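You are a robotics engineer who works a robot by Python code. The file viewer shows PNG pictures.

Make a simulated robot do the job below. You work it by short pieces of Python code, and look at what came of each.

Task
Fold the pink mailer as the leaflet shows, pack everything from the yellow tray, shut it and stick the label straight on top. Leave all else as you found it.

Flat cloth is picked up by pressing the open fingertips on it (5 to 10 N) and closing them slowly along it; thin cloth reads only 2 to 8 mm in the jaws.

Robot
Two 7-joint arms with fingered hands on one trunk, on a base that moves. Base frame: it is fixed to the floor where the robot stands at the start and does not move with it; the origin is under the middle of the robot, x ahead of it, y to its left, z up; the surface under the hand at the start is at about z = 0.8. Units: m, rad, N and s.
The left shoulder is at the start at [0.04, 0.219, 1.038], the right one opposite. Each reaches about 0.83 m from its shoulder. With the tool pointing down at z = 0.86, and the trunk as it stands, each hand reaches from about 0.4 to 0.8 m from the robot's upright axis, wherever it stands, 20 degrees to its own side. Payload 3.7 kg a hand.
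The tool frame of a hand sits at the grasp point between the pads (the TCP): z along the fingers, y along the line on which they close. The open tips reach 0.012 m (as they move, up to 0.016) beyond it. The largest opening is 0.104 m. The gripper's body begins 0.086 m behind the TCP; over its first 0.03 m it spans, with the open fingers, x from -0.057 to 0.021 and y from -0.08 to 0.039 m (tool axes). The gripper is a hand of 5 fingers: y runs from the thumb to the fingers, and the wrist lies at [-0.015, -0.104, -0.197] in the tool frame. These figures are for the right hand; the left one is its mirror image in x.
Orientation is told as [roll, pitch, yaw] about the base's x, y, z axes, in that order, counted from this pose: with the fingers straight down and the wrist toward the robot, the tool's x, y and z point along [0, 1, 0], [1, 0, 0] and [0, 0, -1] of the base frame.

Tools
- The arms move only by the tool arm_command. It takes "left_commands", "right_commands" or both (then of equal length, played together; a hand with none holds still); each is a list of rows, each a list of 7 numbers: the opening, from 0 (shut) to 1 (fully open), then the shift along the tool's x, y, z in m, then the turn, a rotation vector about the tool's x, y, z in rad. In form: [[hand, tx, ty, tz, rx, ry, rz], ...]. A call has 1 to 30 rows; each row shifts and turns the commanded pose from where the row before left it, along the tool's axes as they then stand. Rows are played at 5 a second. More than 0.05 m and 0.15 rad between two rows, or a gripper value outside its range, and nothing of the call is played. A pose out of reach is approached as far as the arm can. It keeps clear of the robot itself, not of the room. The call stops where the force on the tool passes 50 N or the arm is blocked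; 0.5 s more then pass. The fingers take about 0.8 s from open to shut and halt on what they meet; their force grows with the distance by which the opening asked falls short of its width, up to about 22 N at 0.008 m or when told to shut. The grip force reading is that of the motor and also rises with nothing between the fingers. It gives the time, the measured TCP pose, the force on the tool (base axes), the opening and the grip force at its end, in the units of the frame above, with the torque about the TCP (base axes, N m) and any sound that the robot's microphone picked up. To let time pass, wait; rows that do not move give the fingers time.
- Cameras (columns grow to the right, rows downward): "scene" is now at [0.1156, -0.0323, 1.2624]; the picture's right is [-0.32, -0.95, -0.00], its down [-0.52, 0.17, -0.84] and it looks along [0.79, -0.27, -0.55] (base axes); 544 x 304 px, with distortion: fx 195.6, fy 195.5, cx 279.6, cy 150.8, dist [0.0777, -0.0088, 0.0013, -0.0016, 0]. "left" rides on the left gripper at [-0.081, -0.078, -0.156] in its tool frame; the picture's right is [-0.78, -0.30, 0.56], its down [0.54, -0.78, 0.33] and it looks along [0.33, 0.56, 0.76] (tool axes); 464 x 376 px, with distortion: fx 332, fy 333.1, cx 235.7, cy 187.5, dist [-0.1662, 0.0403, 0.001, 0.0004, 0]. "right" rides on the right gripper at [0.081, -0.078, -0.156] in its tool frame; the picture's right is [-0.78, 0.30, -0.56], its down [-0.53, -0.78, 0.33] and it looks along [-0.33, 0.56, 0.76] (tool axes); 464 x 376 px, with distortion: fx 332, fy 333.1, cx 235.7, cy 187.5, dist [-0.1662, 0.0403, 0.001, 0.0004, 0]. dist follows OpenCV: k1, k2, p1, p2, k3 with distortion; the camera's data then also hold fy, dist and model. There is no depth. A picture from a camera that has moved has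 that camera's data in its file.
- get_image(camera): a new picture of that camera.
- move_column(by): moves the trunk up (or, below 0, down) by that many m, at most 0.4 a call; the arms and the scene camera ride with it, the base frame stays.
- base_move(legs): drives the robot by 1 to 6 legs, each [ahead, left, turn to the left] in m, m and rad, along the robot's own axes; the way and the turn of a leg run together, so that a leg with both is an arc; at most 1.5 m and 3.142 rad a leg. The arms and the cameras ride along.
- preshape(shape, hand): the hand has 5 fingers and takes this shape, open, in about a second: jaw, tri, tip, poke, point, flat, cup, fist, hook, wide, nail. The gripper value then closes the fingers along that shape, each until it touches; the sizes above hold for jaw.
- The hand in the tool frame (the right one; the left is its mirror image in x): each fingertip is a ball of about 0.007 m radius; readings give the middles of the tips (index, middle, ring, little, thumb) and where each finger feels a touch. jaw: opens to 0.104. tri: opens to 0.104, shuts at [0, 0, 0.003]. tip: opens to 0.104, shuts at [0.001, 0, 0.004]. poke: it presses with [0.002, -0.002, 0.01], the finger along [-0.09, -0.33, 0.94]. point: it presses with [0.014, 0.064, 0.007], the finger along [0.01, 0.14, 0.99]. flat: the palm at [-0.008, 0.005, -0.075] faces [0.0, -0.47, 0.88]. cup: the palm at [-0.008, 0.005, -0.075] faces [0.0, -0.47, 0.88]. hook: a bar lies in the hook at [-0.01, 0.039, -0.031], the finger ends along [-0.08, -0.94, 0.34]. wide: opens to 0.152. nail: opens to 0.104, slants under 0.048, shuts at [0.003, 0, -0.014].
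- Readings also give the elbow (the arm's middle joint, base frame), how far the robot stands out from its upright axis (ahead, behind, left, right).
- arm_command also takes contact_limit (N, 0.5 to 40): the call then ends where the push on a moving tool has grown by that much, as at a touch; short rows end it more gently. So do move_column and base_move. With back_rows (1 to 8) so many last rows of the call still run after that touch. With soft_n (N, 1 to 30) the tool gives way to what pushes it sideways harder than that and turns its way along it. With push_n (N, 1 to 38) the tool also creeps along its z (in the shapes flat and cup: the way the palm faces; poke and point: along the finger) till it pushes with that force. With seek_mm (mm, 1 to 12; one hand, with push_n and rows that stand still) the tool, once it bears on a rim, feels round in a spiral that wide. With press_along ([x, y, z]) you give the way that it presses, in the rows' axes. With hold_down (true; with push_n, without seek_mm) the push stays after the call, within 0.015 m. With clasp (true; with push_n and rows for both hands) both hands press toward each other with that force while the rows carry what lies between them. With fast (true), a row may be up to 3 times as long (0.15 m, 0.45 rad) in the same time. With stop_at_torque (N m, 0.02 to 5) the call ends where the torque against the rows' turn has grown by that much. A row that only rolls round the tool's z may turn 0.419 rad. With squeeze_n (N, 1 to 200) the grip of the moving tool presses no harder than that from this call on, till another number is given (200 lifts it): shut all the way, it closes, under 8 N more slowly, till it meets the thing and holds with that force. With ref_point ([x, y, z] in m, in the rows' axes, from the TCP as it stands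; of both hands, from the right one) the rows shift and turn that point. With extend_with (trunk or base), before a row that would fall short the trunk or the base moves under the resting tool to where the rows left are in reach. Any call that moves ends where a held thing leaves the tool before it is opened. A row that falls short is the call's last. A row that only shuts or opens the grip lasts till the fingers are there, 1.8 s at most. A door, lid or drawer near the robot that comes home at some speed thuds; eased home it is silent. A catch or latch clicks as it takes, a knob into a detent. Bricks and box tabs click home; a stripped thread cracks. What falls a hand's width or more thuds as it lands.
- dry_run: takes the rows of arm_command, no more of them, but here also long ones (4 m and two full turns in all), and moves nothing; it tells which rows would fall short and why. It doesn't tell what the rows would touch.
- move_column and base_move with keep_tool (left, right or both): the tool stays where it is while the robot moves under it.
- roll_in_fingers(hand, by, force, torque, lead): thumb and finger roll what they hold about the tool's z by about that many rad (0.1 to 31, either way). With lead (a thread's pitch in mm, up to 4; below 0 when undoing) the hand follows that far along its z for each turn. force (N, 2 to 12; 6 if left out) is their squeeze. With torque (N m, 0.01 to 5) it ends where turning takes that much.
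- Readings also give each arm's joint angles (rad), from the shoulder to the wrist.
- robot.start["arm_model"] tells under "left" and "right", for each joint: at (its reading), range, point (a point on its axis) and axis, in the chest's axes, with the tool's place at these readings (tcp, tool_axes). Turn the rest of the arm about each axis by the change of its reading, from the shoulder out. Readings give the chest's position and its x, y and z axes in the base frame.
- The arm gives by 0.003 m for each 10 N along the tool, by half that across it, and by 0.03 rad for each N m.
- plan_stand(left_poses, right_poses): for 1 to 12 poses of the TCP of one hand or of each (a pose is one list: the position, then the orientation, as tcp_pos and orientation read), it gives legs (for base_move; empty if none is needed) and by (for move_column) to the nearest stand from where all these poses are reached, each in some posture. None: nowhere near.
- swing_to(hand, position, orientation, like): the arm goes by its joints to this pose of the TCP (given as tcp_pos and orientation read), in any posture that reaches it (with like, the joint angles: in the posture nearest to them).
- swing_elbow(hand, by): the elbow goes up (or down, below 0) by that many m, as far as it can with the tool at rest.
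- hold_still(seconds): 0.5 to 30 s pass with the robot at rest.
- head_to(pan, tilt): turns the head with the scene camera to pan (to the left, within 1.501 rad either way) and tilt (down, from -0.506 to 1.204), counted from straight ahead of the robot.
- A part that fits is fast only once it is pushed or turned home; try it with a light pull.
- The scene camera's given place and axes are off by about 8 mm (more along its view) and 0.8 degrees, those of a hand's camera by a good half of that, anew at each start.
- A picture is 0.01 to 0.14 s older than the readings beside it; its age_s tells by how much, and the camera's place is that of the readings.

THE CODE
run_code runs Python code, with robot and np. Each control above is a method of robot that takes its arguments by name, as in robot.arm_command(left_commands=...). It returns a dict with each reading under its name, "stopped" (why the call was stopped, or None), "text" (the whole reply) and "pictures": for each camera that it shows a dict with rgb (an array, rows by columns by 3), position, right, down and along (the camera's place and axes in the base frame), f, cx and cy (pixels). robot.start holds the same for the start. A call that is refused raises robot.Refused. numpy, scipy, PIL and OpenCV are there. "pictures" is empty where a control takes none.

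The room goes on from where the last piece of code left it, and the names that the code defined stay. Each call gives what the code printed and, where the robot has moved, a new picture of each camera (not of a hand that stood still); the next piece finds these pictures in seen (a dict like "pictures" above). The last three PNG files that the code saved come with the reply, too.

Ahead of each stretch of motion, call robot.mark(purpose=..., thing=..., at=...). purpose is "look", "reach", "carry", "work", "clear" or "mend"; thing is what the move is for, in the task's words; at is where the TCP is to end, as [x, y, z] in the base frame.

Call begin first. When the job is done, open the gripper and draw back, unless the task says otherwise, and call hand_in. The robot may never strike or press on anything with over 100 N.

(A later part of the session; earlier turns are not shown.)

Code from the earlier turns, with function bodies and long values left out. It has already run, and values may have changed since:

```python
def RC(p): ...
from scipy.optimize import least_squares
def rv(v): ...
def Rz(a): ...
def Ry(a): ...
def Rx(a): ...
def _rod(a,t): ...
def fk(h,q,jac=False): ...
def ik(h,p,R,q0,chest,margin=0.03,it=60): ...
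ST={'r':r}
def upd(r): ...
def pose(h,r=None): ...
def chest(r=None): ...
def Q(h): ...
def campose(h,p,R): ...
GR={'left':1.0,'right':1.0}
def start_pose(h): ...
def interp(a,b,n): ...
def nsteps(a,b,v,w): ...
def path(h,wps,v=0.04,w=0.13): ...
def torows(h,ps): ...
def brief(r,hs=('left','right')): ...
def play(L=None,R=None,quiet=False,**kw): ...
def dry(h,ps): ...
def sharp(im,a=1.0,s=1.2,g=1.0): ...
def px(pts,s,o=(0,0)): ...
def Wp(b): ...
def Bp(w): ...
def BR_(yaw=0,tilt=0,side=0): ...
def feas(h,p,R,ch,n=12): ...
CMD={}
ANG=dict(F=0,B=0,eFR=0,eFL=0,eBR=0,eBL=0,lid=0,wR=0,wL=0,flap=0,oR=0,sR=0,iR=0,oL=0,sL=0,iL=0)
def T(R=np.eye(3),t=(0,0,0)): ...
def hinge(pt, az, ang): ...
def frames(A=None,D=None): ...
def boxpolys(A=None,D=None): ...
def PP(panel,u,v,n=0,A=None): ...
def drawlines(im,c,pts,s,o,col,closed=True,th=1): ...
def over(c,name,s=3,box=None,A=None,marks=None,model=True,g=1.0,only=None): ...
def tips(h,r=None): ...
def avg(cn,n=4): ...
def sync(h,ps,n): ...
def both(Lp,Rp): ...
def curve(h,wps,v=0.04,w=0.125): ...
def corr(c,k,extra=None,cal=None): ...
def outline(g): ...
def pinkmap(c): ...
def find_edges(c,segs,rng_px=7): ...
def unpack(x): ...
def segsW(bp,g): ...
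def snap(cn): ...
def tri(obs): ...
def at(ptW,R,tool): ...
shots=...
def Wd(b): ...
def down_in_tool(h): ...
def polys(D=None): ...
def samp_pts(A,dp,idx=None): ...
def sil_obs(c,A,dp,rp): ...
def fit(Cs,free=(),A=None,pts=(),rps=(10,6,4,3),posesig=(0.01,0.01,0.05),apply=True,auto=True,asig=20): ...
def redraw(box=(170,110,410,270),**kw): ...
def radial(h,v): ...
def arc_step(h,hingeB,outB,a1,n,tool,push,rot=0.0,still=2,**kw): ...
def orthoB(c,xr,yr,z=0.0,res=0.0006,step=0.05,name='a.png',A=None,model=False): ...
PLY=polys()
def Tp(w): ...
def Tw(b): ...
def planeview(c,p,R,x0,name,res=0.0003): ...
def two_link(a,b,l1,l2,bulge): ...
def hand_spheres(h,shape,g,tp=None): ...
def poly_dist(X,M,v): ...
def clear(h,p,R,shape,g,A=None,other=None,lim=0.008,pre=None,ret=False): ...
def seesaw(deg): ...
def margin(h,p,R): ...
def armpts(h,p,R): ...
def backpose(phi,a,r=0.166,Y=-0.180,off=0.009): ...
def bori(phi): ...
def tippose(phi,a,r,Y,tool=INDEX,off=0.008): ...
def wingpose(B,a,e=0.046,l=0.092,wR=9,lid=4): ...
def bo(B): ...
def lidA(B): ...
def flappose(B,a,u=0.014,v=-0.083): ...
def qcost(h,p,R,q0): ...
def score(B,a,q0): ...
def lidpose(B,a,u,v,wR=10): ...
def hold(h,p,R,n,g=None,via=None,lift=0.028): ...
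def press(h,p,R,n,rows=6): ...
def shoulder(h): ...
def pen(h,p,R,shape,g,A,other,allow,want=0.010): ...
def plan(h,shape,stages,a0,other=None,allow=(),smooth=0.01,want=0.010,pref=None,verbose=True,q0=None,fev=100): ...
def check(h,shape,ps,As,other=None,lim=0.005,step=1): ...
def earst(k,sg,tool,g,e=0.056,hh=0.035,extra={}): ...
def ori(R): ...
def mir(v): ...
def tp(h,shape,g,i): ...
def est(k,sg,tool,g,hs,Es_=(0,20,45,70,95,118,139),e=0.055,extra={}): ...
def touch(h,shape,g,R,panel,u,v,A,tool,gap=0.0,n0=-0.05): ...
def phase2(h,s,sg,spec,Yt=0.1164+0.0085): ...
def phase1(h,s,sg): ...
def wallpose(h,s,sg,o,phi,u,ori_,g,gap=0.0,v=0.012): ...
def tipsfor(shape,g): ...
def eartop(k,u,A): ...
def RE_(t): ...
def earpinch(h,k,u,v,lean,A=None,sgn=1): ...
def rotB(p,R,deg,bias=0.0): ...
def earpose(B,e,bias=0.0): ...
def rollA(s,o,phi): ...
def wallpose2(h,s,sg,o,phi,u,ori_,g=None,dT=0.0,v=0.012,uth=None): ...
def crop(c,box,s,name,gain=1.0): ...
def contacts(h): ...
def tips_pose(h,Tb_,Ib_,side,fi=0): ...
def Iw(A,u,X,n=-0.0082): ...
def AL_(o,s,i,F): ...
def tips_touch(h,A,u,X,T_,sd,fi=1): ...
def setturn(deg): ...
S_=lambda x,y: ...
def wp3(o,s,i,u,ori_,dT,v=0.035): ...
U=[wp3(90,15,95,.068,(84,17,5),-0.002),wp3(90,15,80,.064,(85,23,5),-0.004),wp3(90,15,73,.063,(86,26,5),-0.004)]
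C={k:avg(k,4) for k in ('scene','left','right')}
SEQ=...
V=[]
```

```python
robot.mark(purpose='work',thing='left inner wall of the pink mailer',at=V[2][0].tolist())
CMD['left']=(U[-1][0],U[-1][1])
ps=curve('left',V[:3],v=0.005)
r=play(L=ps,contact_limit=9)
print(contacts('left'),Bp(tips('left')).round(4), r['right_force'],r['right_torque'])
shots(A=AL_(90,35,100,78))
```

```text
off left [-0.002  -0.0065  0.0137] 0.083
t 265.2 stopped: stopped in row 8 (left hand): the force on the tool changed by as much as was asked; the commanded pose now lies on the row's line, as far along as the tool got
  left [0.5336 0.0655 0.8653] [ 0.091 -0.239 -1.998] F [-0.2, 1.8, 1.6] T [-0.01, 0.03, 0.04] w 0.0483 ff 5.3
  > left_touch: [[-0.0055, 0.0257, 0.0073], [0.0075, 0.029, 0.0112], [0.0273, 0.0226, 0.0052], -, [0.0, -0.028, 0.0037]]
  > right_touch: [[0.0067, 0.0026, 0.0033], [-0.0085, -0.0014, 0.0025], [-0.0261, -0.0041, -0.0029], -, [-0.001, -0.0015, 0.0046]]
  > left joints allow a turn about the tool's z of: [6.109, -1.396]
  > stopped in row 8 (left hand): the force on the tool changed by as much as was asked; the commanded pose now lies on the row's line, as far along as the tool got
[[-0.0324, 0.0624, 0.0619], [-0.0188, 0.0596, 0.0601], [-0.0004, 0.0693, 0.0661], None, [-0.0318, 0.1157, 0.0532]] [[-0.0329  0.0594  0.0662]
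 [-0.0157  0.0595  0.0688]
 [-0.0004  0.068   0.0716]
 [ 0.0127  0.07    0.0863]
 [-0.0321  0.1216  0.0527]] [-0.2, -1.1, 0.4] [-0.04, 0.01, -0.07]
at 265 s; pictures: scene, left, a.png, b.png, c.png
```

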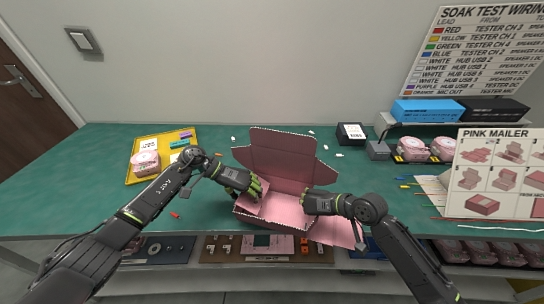

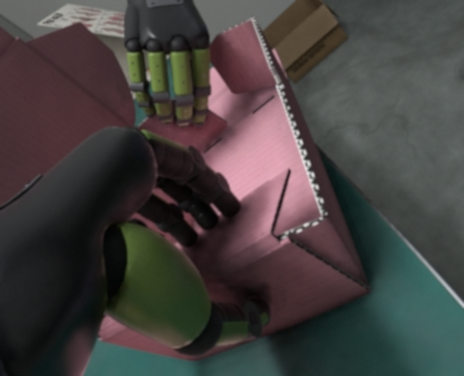

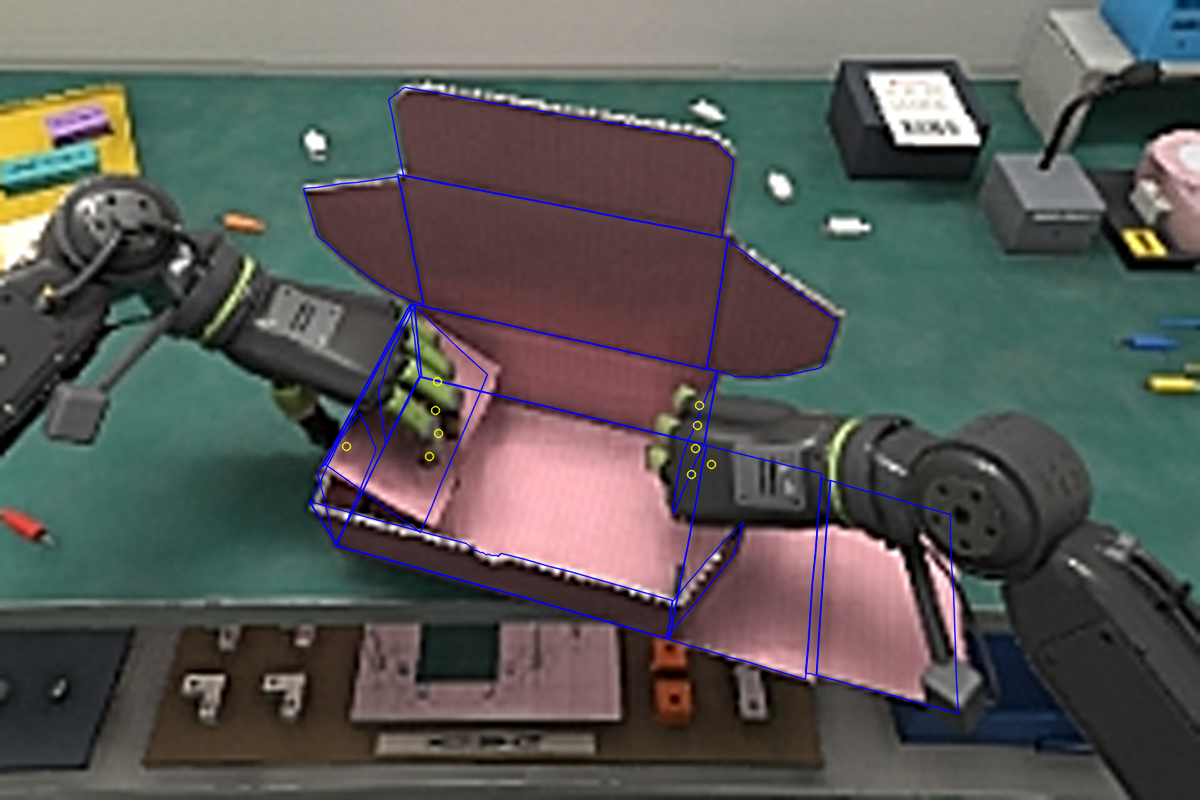

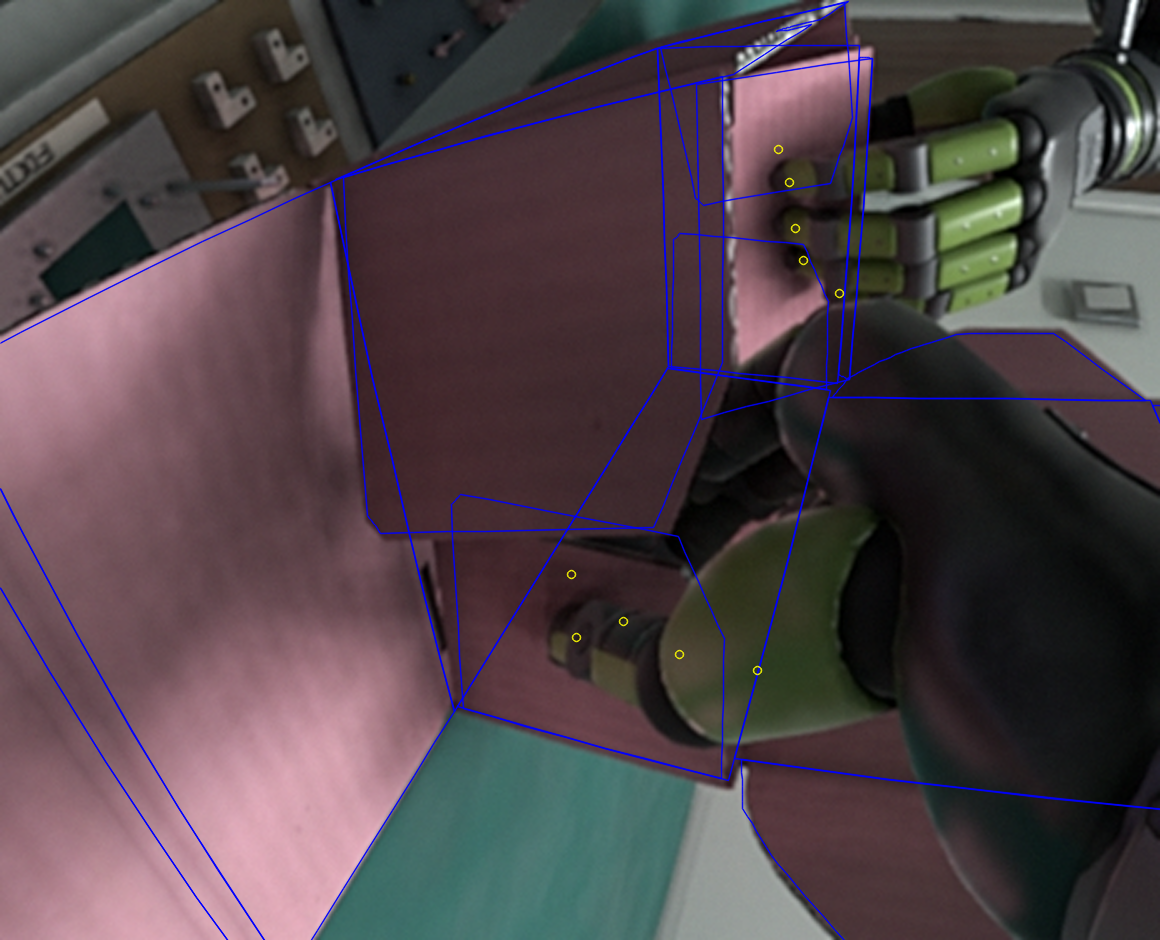

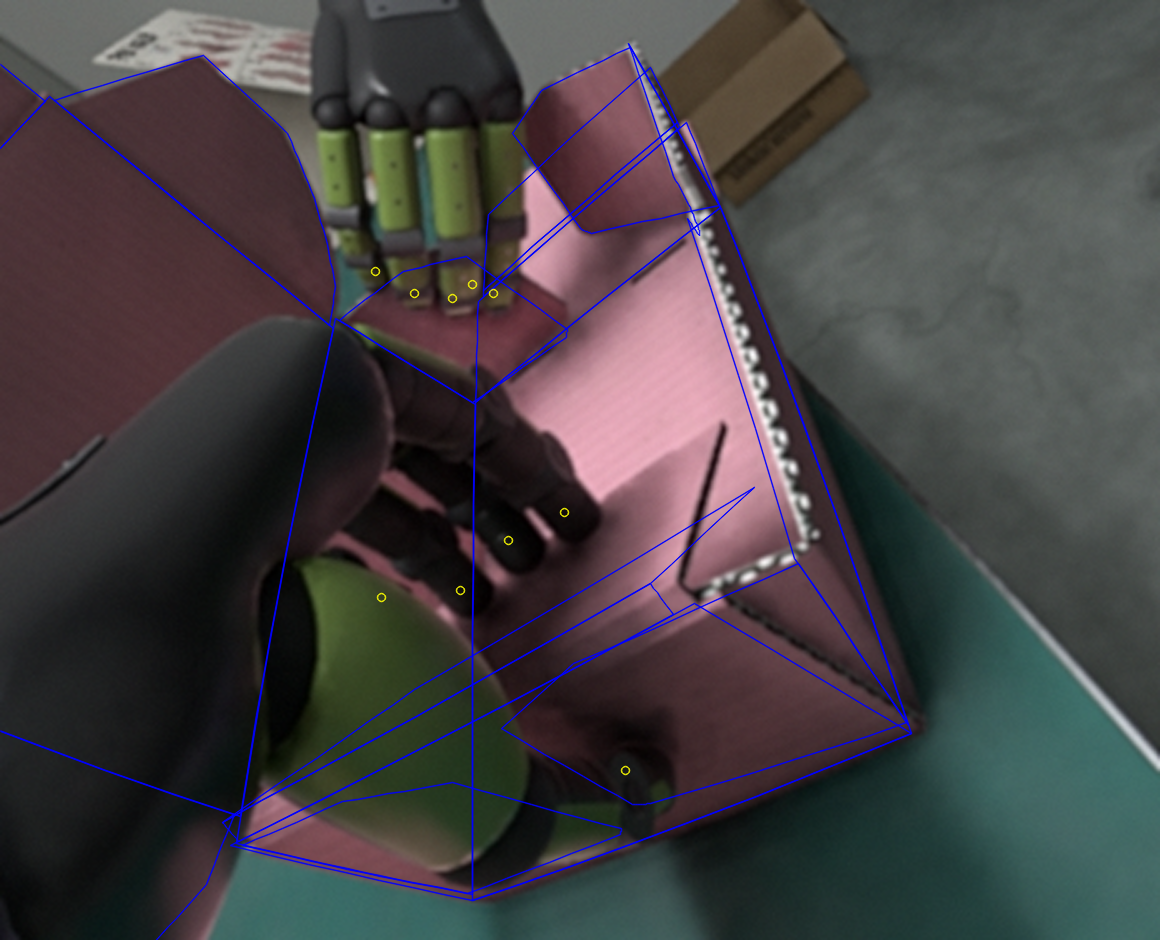

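```python
print({k:np.round(v,4).tolist() for k,v in PLY.items() if k in('wL','eFL','iL','oL','B','F','sL')})
print('robot',Bp(np.array([0.0265,0.0751,0.8])))
crop(C['left'],(240,150,400,310),8,'l.png',1.2)
```

```text
{'B': [[0.0, -0.1145], [0.0813, -0.1145], [0.0813, 0.1145], [0.0, 0.1145]], 'F': [[0.0, -0.1145], [0.0813, -0.1145], [0.0813, -0.011], [0.0733, -0.008], [0.0703, 0.0], [0.0733, 0.008], [0.0813, 0.011], [0.0813, 0.1145], [0.0, 0.1145]], 'eFL': [[0.0, 0.002], [0.067, 0.002], [0.0705, 0.005], [0.0705, 0.062], [0.045, 0.0755], [0.0, 0.0795]], 'wL': [[0.0, -0.002], [0.02, -0.007], [0.037, -0.019], [0.056, -0.037], [0.074, -0.06], [0.074, -0.109], [0.0, -0.14]], 'oL': [[0.0, -0.0759], [0.0834, -0.0759], [0.0834, 0.0759], [0.0, 0.0759]], 'sL': [[0.0, -0.0715], [0.0065, -0.0715], [0.0065, 0.0715], [0.0, 0.0715]], 'iL': [[0.0, -0.0715], [0.082, -0.0685], [0.082, 0.0685], [0.0, 0.0715]]}
robot [-0.4767 -0.1505 -0.0019]
at 265 s; pictures: l.png
```

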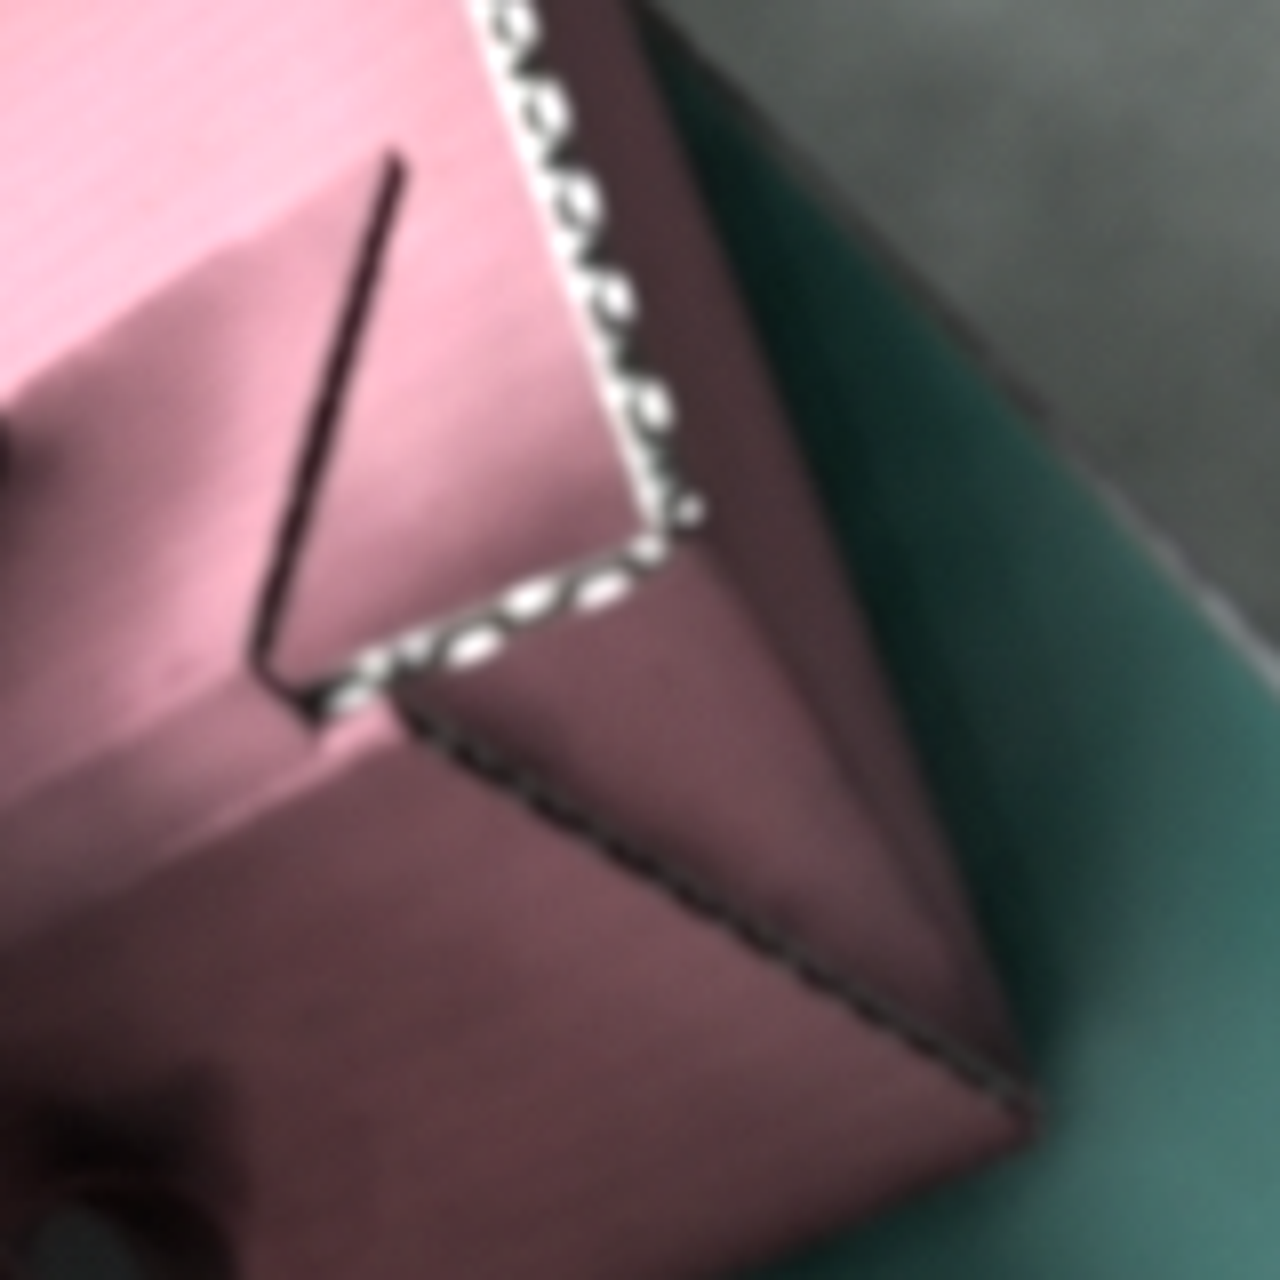

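```python
def A2(phi,o=90,F=88,B=88,s=None):
    s=(phi/2 if phi>=120 else max(15,phi-87)) if s is None else s
    return {'oL':o,'sL':s,'iL':phi-s,'F':F,'B':B,'eFL':90,'eBL':90,'eBR':76}
# left corner pose
for sd in(-50,-60,-70):
    A=A2(100)
    Tb=np.array([-0.005,0.1164+0.0012+0.0075,0.058]); Ib=np.array([0.0759+0.0012+0.007+0.058*np.cos(np.radians(88)),0.097,0.058])
    w=tips_pose('left',Tb,Ib,sd); print(sd,ori(w[1]),round(w[2],2),Bp(w[0]).round(3),clear('left',*w[:2],'jaw',w[2],A=A,lim=0.012),margin('left',w[0],w[1]))
LC=tips_pose('left',Tb,Ib,-60)
print()
for phi,u,X,sd,Ty,Tz in((80,.058,-0.008,0,0.05,0.066),(100,.058,-0.008,0,0.055,0.06),(120,.056,-0.008,5,0.06,0.055),(140,.052,-0.008,12,0.065,0.052),(160,.048,-0.008,20,0.07,0.05),(178,.045,-0.008,25,0.07,0.048)):
    A=A2(phi); Tb=np.array([-0.0759-0.0012-0.0075-Tz*np.cos(np.radians(88)),Ty,Tz]); Ib=Iw(A,u,X)
    w=tips_pose('right',Tb,Ib,sd)
    print(phi,Ib.round(3),ori(w[1]),round(w[2],2),clear('right',*w[:2],'jaw',w[2],A=A,lim=0.005,other=(LC[0],LC[1],'jaw',LC[2])),margin('right',w[0],w[1]))
```

```text
-50 [-14.3596  -2.3789 -50.    ] 0.77 [0.042 0.115 0.058] palm/wL+ -10, palm/wL- -9, thumb3/oL- 0, index3/B- 0, index1/wL- 1, thumb3/eFL- 3, middle3/B- 3, middle3/eBL+ 5, index2/B- 6, middle3/eBL- 6, index2/eBL+ 7, index2/eBL- 7, middle3/oL+ 7, middle2/B- 7, middle2/eBL- 7, thumb3/eBL- 8, index3/eBL+ 8, ring3/B- 8, ring3/eBL- 8, middle2/oL- 9, index2/wL- 9, ring3/oL- 9, index2/lid- 9, index2/oL+ 9, middle3/oL- 10, index2/oL- 10, index1/B- 10, index1/eBL- 11, index3/oL+ 11, index3/lid- 11, index1/oL- 12 0.76
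-60 [-14.8147  -2.8251 -60.    ] 0.77 [0.042 0.115 0.057] thumb3/oL- 0, index3/B- 0, middle3/B- 2, thumb3/eFL- 3, palm/wL- 4, middle3/eBL+ 5, palm/wL+ 6, middle3/eBL- 6, ring3/B- 6, ring3/eBL- 6, index2/B- 7, middle2/B- 7, middle2/eBL- 7, index2/eBL+ 7, ring3/oL+ 7, middle3/oL+ 7, index2/eBL- 8, index3/eBL+ 8, thumb3/eBL- 8, middle2/oL- 8, index1/wL- 9, ring3/oL- 9, middle3/oL- 9, index2/oL+ 10, index2/oL- 10, index3/oL+ 11, index2/wL- 12 0.47
-70 [-15.3403  -3.1854 -70.    ] 0.77 [0.042 0.115 0.056] thumb3/oL- 0, index3/B- 0, middle3/B- 1, thumb3/eFL- 3, ring3/B- 5, ring3/eBL+ 5, middle3/eBL+ 5, middle2/B- 6, middle2/eBL- 6, ring3/oL+ 7, ring3/eBL- 7, index2/B- 7, middle3/oL+ 7, index2/eBL+ 7, middle3/eBL- 7, index2/eBL- 8, index3/eBL+ 8, middle2/oL- 8, thumb3/eBL- 8, middle3/oL- 9, ring3/oL- 10, index2/oL+ 10, index3/oL+ 11, index2/oL- 11 --

80 [-0.008  0.059  0.11 ] [ 2.1907 29.649  -0.    ] 0.73 middle3/iL- -3, index3/iL- 0, thumb3/F- 0, ring3/iL- 3 0.20
100 [-0.008  0.056  0.09 ] [-3.5169 21.4654 -0.    ] 0.66 index3/iL- 0, thumb3/F- 0, middle3/iL- 2 0.20
120 [-0.008  0.058  0.068] [-5.761   9.6619  5.    ] 0.62 index3/iL- 0, thumb3/F- 0, thumb2/F- 2 0.30
140 [-0.008  0.071  0.053] [-0.3591  0.6508 12.    ] 0.61 thumb2/F- -1, thumb3/F- 0, index3/iL- 0 0.43
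160 [-0.008  0.086  0.044] [ 7.1653 -4.8676 20.    ] 0.62 thumb2/F- -4, thumb3/F- -3, index3/iL- 0 0.57
178 [-0.008  0.1    0.041] [17.0499 -5.9438 25.    ] 0.66 thumb2/F- -9, thumb3/F- -5, index3/iL- 0, thumb2/F+ 1, index2/iL- 4, index2/other thumb3 14 0.62
at 265 s; pictures: none, as the robot has not moved
```

```python
def mind(h,p,R,g,A,panel,parts,shape='jaw'):
    S,rr,nm=hand_spheres(h,shape,g); m=np.array([n.startswith(parts) for n in nm]); d,sd=poly_dist(Bp(p+S[m]@R.T),frames(A)[panel],PLY[panel])
    d=np.where(sd>0,-d,d); return (d-rr[m]-0.0012).min()
def cpose(h,A,s,u,X,ori_,dF=0.0,dI=0.0):
    """thumb on the front wall, index on the inner wall s"""
    R=BR_(*ori_); sg=1 if s=='L' else -1
    def mk(x): return at(PP('i'+s,u,-sg*X,x[0],A),R,tp(h,'jaw',x[1],0))
    def res(x):
        p=mk(x); return [1e3*(mind(h,p,R,x[1],A,'i'+s,('index3','middle3','ring3','index2'))+dI),1e3*(mind(h,p,R,x[1],A,'F',('thumb3','thumb2'))+dF)]
    so=least_squares(res,[-0.012,0.75],x_scale=[0.01,0.1],bounds=([-0.04,0],[0,1]),diff_step=1e-3); return (mk(so.x),R,float(so.x[1]))
Tb=np.array([-0.005,0.1164+0.0012+0.0075,0.058]); Ib=np.array([0.0759+0.0012+0.007+0.058*np.cos(np.radians(88)),0.096,0.058])
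LC=tips_pose('left',Tb,Ib,-62); print(clear('left',*LC[:2],'jaw',LC[2],A=A2(100),lim=0.008),margin('left',LC[0],LC[1]))
RS=[(80,.058,(8,28,0)),(100,.058,(8,20,0)),(120,.056,(8,12,5)),(140,.052,(8,7,12)),(160,.048,(8,4,20)),(178,.045,(8,3,25))]
for phi,u,o_ in RS:
    A=A2(phi); w=cpose('right',A,'L',u,-0.008,o_)
    print(phi,'idx',Bp(w[0]+w[1]@tp('right','jaw',w[2],0)).round(3),'th',Bp(w[0]+w[1]@tp('right','jaw',w[2],4)).round(3),round(w[2],2),clear('right',*w[:2],'jaw',w[2],A=A,lim=0.005,other=(LC[0],LC[1],'jaw',LC[2])),margin('right',w[0],w[1]))
```

```text
thumb3/oL- 0, index3/B- 0, middle3/B- 2, thumb3/eFL- 3, middle3/eBL+ 5, ring3/B- 6, ring3/eBL+ 6, palm/wL- 7, index2/B- 7, middle2/B- 7, middle2/eBL- 7, ring3/oL+ 7, index2/eBL+ 7, middle3/oL+ 8, middle3/eBL- 8, thumb3/eBL- 8 0.33
80 idx [-0.008  0.06   0.114] th [-0.087  0.043  0.072] 0.73 middle3/iL- 0, thumb3/F- 0, index3/iL- 4 0.26
100 idx [-0.008  0.056  0.09 ] th [-0.087  0.039  0.062] 0.67 index3/iL- 0, thumb3/F- 0, middle3/iL- 2 0.34
120 idx [-0.008  0.058  0.068] th [-0.086  0.041  0.051] 0.64 index3/iL- 0, thumb3/F- 0, thumb2/F- 2 0.42
140 idx [-0.008  0.071  0.053] th [-0.086  0.053  0.043] 0.63 index3/iL- 0, thumb2/F- 0, thumb3/F- 1 0.50
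160 idx [-0.008  0.086  0.044] th [-0.088  0.069  0.038] 0.64 thumb2/F- 0, index3/iL- 0, thumb3/F- 2 0.58
178 idx [-0.008  0.1    0.041] th [-0.088  0.083  0.035] 0.64 index3/iL- 0, thumb2/F- 0, thumb3/F- 2, thumb1/F- 4, index3/other thumb3 15 0.57
at 265 s; pictures: none, as the robot has not moved
```

```python
def ip(h,Pb,o_,g,i=0,shape='jaw'):
    R=BR_(*o_); return (at(Wp(Pb),R,tp(h,shape,g,i)),R,g)
oC=tuple(ori(LC[1]))
W=[ip('left',[-0.034,0.060,0.100],(-86,22,3),0.58),
   ip('left',[-0.028,0.105,0.140],(-75,15,-8),0.62),
   ip('left',[-0.005,0.165,0.115],(-52,5,-32),0.70),
   ip('left',[0.045,0.172,0.070],(-28,0,-54),0.80),
   ip('left',[0.094,0.140,0.058],oC,0.86)]
ps=curve('left',W,v=0.02,w=0.12); print(len(ps))
for k,q in enumerate(ps):
    A=A2(75 if k>1 else 110,o=78 if k>2 else 90,F=78)
    print(k,Bp(q[0]+q[1]@tp('left','jaw',q[2],0)).round(3),clear('left',q[0],q[1],'jaw',q[2],A=A,lim=0.007))
dry('left',ps+path_ if False else ps+[LC])
```

```text
17
0 [-0.034  0.06   0.091] thumb3/oL- 2, thumb3/eFL- 4
1 [-0.033  0.065  0.11 ] 
2 [-0.031  0.08   0.127] 
3 [-0.03   0.096  0.138] 
4 [-0.027  0.11   0.14 ] 
5 [-0.023  0.125  0.137] 
6 [-0.019  0.141  0.132] 
7 [-0.014  0.155  0.125] 
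8 [-0.008  0.164  0.117] 
9 [0.002 0.168 0.11 ] 
10 [0.012 0.17  0.1  ] 
11 [0.023 0.171 0.089] 
12 [0.033 0.172 0.078] 
13 [0.045 0.172 0.07 ] 
14 [0.058 0.167 0.065] 
15 [0.075 0.155 0.061] 
16 [0.094 0.14  0.058] 
left left hand would fall short: row 12, 13, 14 (row 12: joint 4 at its end (1 is at the shoulder); short by 0.01 m and 0.087 rad; another posture of the arm reaches the last pose; with extend_with the robot looks for a place from which the rows are in reach)
left fingertips at the last pose, as now bent (base frame): [[0.625, 0.028, 0.859], [0.632, 0.033, 0.844], [0.636, 0.045, 0.831], [0.649, 0.057, 0.825], [0.583, 0.075, 0.857]]
at 265 s; pictures: scene
```

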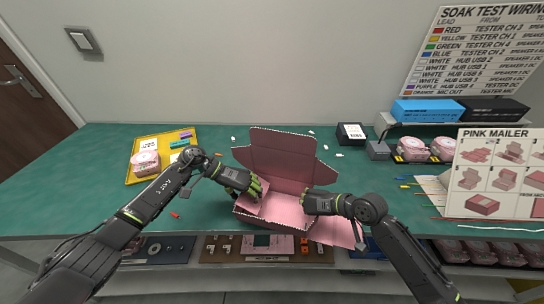

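```python
ch=chest(); print(ch)
RP=[cpose('right',A2(phi),'L',u,-0.008,o_) for phi,u,o_ in RS]
pr,Rr=pose('right')
for dz in(0,-0.04,-0.08,-0.12):
    c2=(ch[0]+[0,0,dz],)+tuple(ch[1:]) if isinstance(ch,tuple) else None
    f=lambda h,w:(lambda r:'--' if r is None else '%.2f'%r[0])(feas(h,w[0],w[1],c2,5))
    print(dz,'L',[f('left',w) for w in W+[LC]],'R',f('right',(pr,Rr)),[f('right',w) for w in RP[::2]])
```

```text
(array([0.0308, 0.0763, 1.2048]), array([[ 0.9738,  0.2273,  0.0018],
       [-0.2273,  0.9738, -0.0003],
       [-0.0018, -0.0001,  1.    ]]))
0 L ['0.67', '0.50', '0.31', '--', '--', '0.33'] R 0.61 ['0.26', '0.42', '0.58']
-0.04 L ['0.63', '0.45', '0.27', '--', '--', '0.62'] R 0.53 ['0.23', '0.45', '0.57']
-0.08 L ['0.59', '0.40', '0.23', '0.33', '0.48', '0.66'] R 0.46 ['0.20', '0.45', '0.55']
-0.12 L ['0.54', '0.35', '0.18', '0.32', '0.54', '0.64'] R 0.42 ['0.20', '0.41', '0.58']
at 265 s; pictures: none, as the robot has not moved
```

```python
robot.mark(purpose='mend',thing='left inner wall of the pink mailer: take hold of the back-left corner so both walls stand upright',at=LC[0].tolist())
r=play(L=curve('left',W[:3],v=0.022,w=0.12))
r=upd(robot.move_column(by=-0.08,keep_tool='both')); brief(r)
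ps=curve('left',W[3:4],v=0.02,w=0.12); dry('left',ps+[W[4],LC])
shots(A=A2(75,o=78,F=78))
```

```text
t 268.3 stopped: None
  left [0.5933 0.1631 0.9114] [-0.555 -0.086 -1.415] F [-0.6, 0.3, 0.0] T [0.03, 0.01, 0.02] w 0.0729 ff 0.0
  > right_touch: [[0.007, 0.0031, 0.0024], [-0.0095, -0.0004, 0.0024], [-0.0261, -0.004, -0.0027], -, [-0.0013, -0.0022, 0.0043]]
  > left joints allow a turn about the tool's z of: [0.175, -0.524]
t 270.1 stopped: None
  left [0.5934 0.1635 0.9117] [-0.557 -0.085 -1.416] F [0.4, 0.0, 0.3] T [-0.02, 0.0, 0.02] w 0.0729 ff 0.1
  right [ 0.4778 -0.14    0.8506] [-0.75   0.001  1.397] F [-1.0, -0.2, 1.9] T [-0.02, 0.08, 0.0] w 0.0002 ff 22.2
  > left_touch: [[-0.0102, 0.0472, 0.0106], -, -, -, -]
  > right_touch: [[0.0064, 0.0034, 0.003], [-0.0096, -0.0008, 0.0028], [-0.0261, -0.003, -0.0035], -, [-0.0019, -0.0012, 0.0041]]
left every row is in reach
left fingertips at the last pose, as now bent (base frame): [[0.635, 0.016, 0.86], [0.64, 0.023, 0.845], [0.647, 0.031, 0.831], [0.659, 0.044, 0.825], [0.575, 0.081, 0.859]]
at 270 s; pictures: scene, left, a.png, b.png, c.png
```

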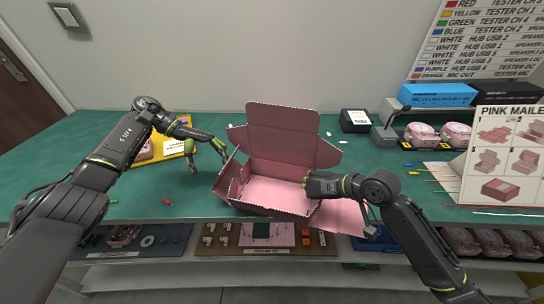

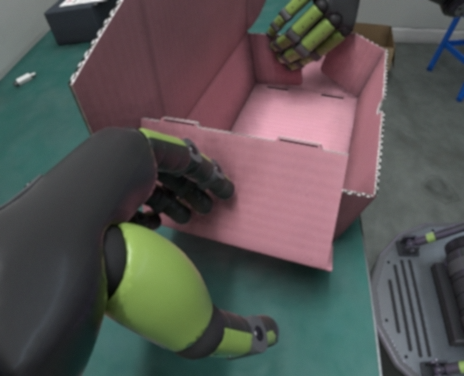

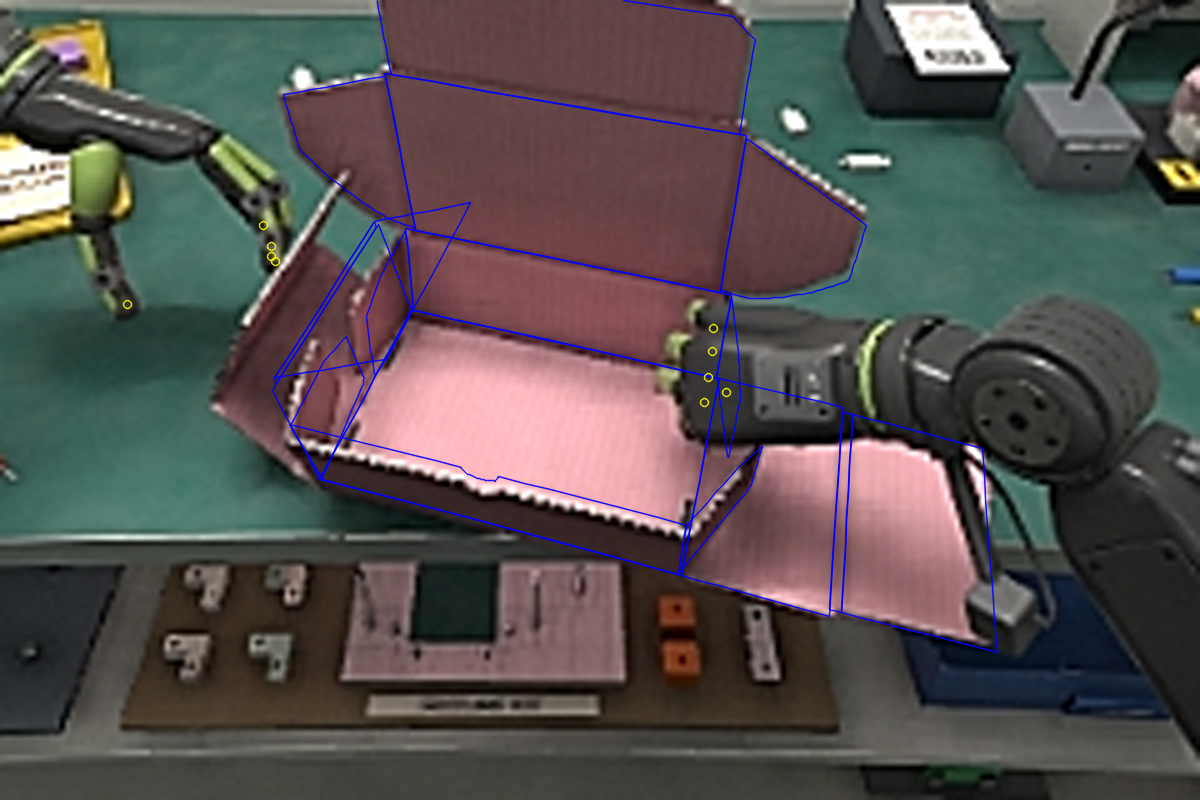

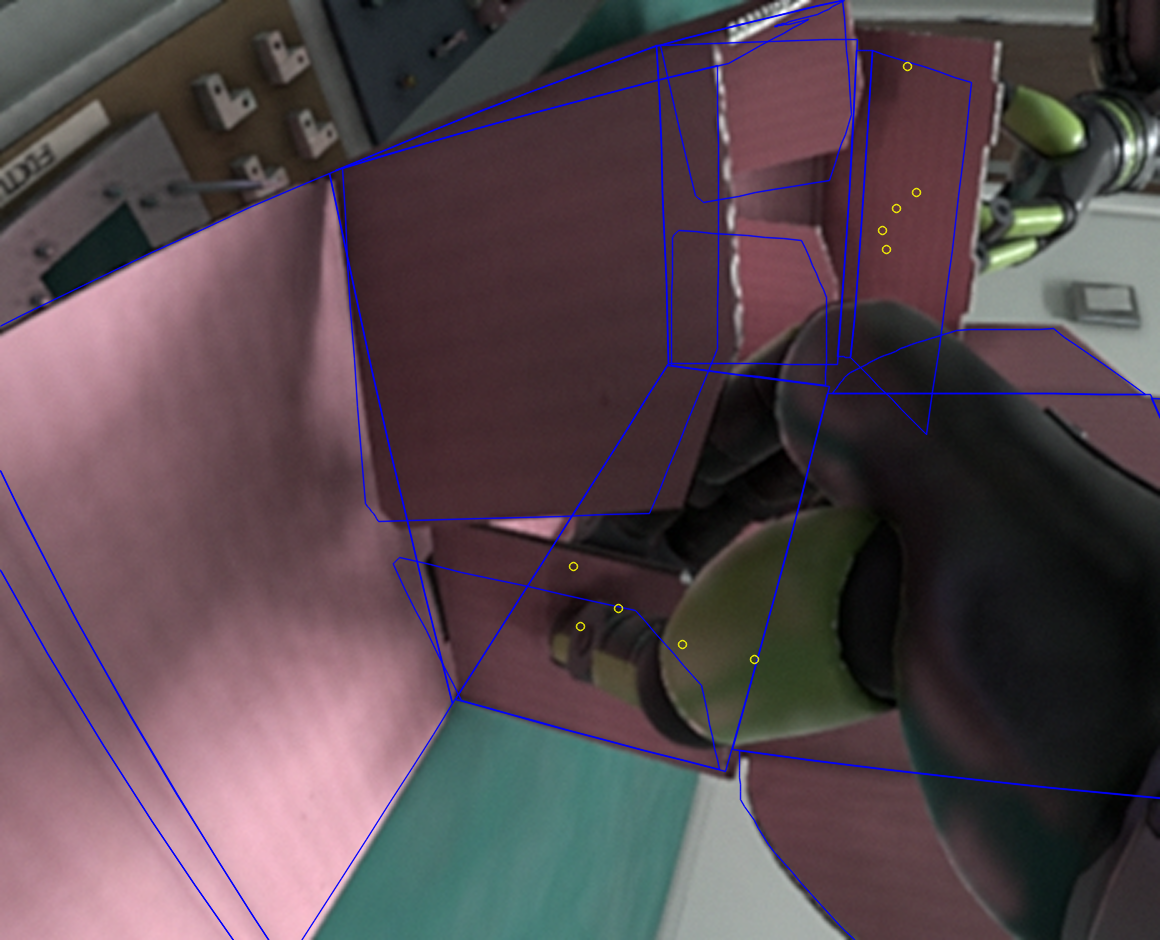

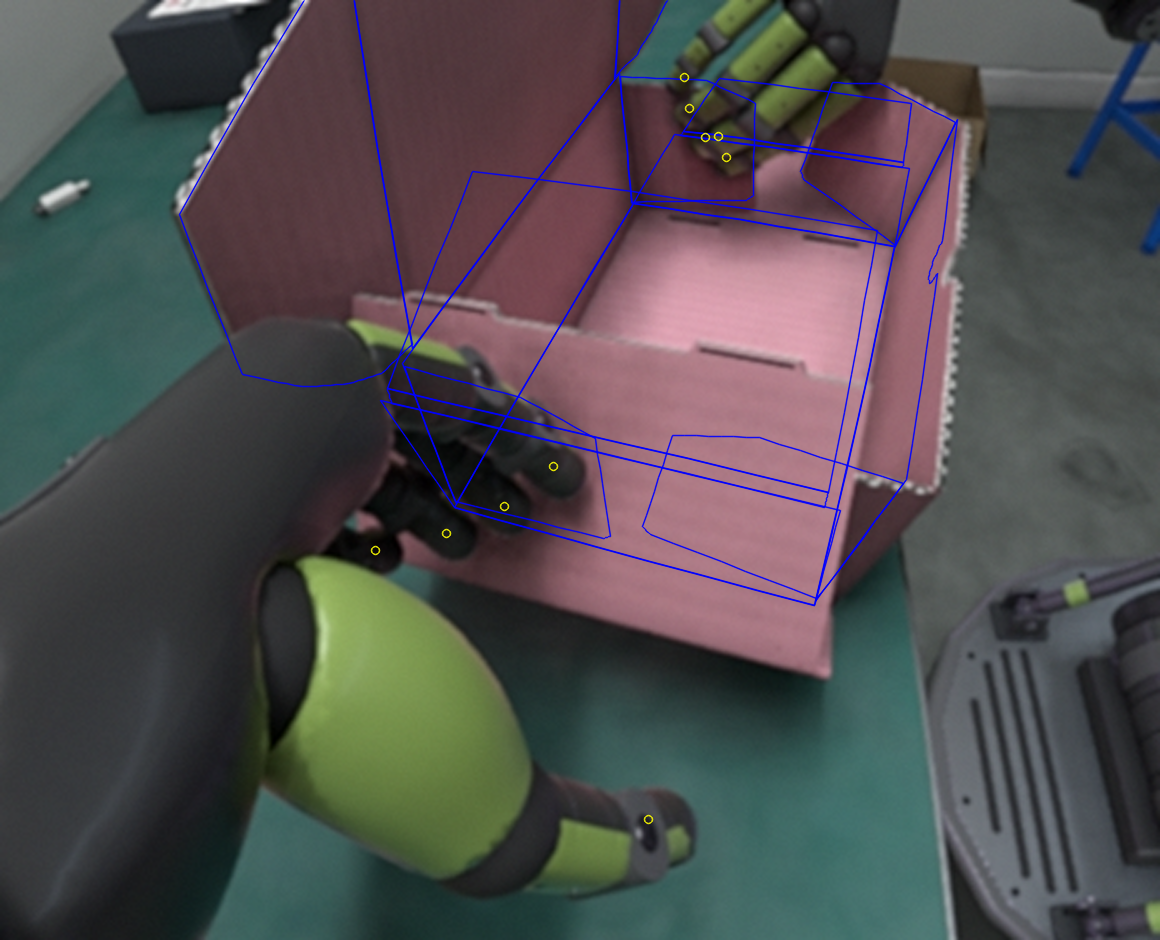

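```python
Lc=lambda x,y:(x/2.5,y/2.5); Sc=lambda x,y:(170+x/5,110+y/5)
pts=[(C['left'],'iL',(0.082,0.0685),Lc(868,388)),(C['left'],'iL',(0.082,-0.0685),Lc(355,297)),(C['left'],'oL',(0.0834,0.0759),Lc(830,678)),
(C['left'],'F',(0.0813,-0.1145),Lc(938,490)),(C['left'],'F',(0.0813,0.1145),Lc(968,125)),(C['left'],'F',(0,0.1145),Lc(897,247)),(C['left'],'B',(0,-0.1145),Lc(635,205)),
(C['scene'],'iL',(0.082,-0.0685),Sc(348,175)),(C['scene'],'iL',(0.082,0.0685),Sc(245,322)),(C['scene'],'oL',(0.0834,0.0759),Sc(213,405)),(C['scene'],'F',(0,-0.1145),Sc(320,485)),
(C['scene'],'F',(0.0813,-0.1145),Sc(290,440)),(C['scene'],'F',(0.0813,0.1145),Sc(690,535)),(C['scene'],'B',(0,0.1145),Sc(413,312)),(C['right'],'F',(0,0.1145),Lc(335,177)),(C['right'],'B',(0,-0.1145),Lc(458,702))]
ANG.update(oL=50,sL=15,iL=50,eFL=75,eBL=75,F=72)
fit(list(C.values()),['oL','iL','F'],pts=pts,auto=False)
redraw(box=(170,100,410,260))
```

```text
n [] rms 2.30 shift(box axes) [-0.0025 -0.001 ] turn 1.43 {'oL': (np.float64(43.8), np.float64(0.3)), 'iL': (np.float64(59.8), np.float64(0.7)), 'F': (np.float64(74.0), np.float64(0.5))}
at 270 s; pictures: a.png, b.png, c.png
```

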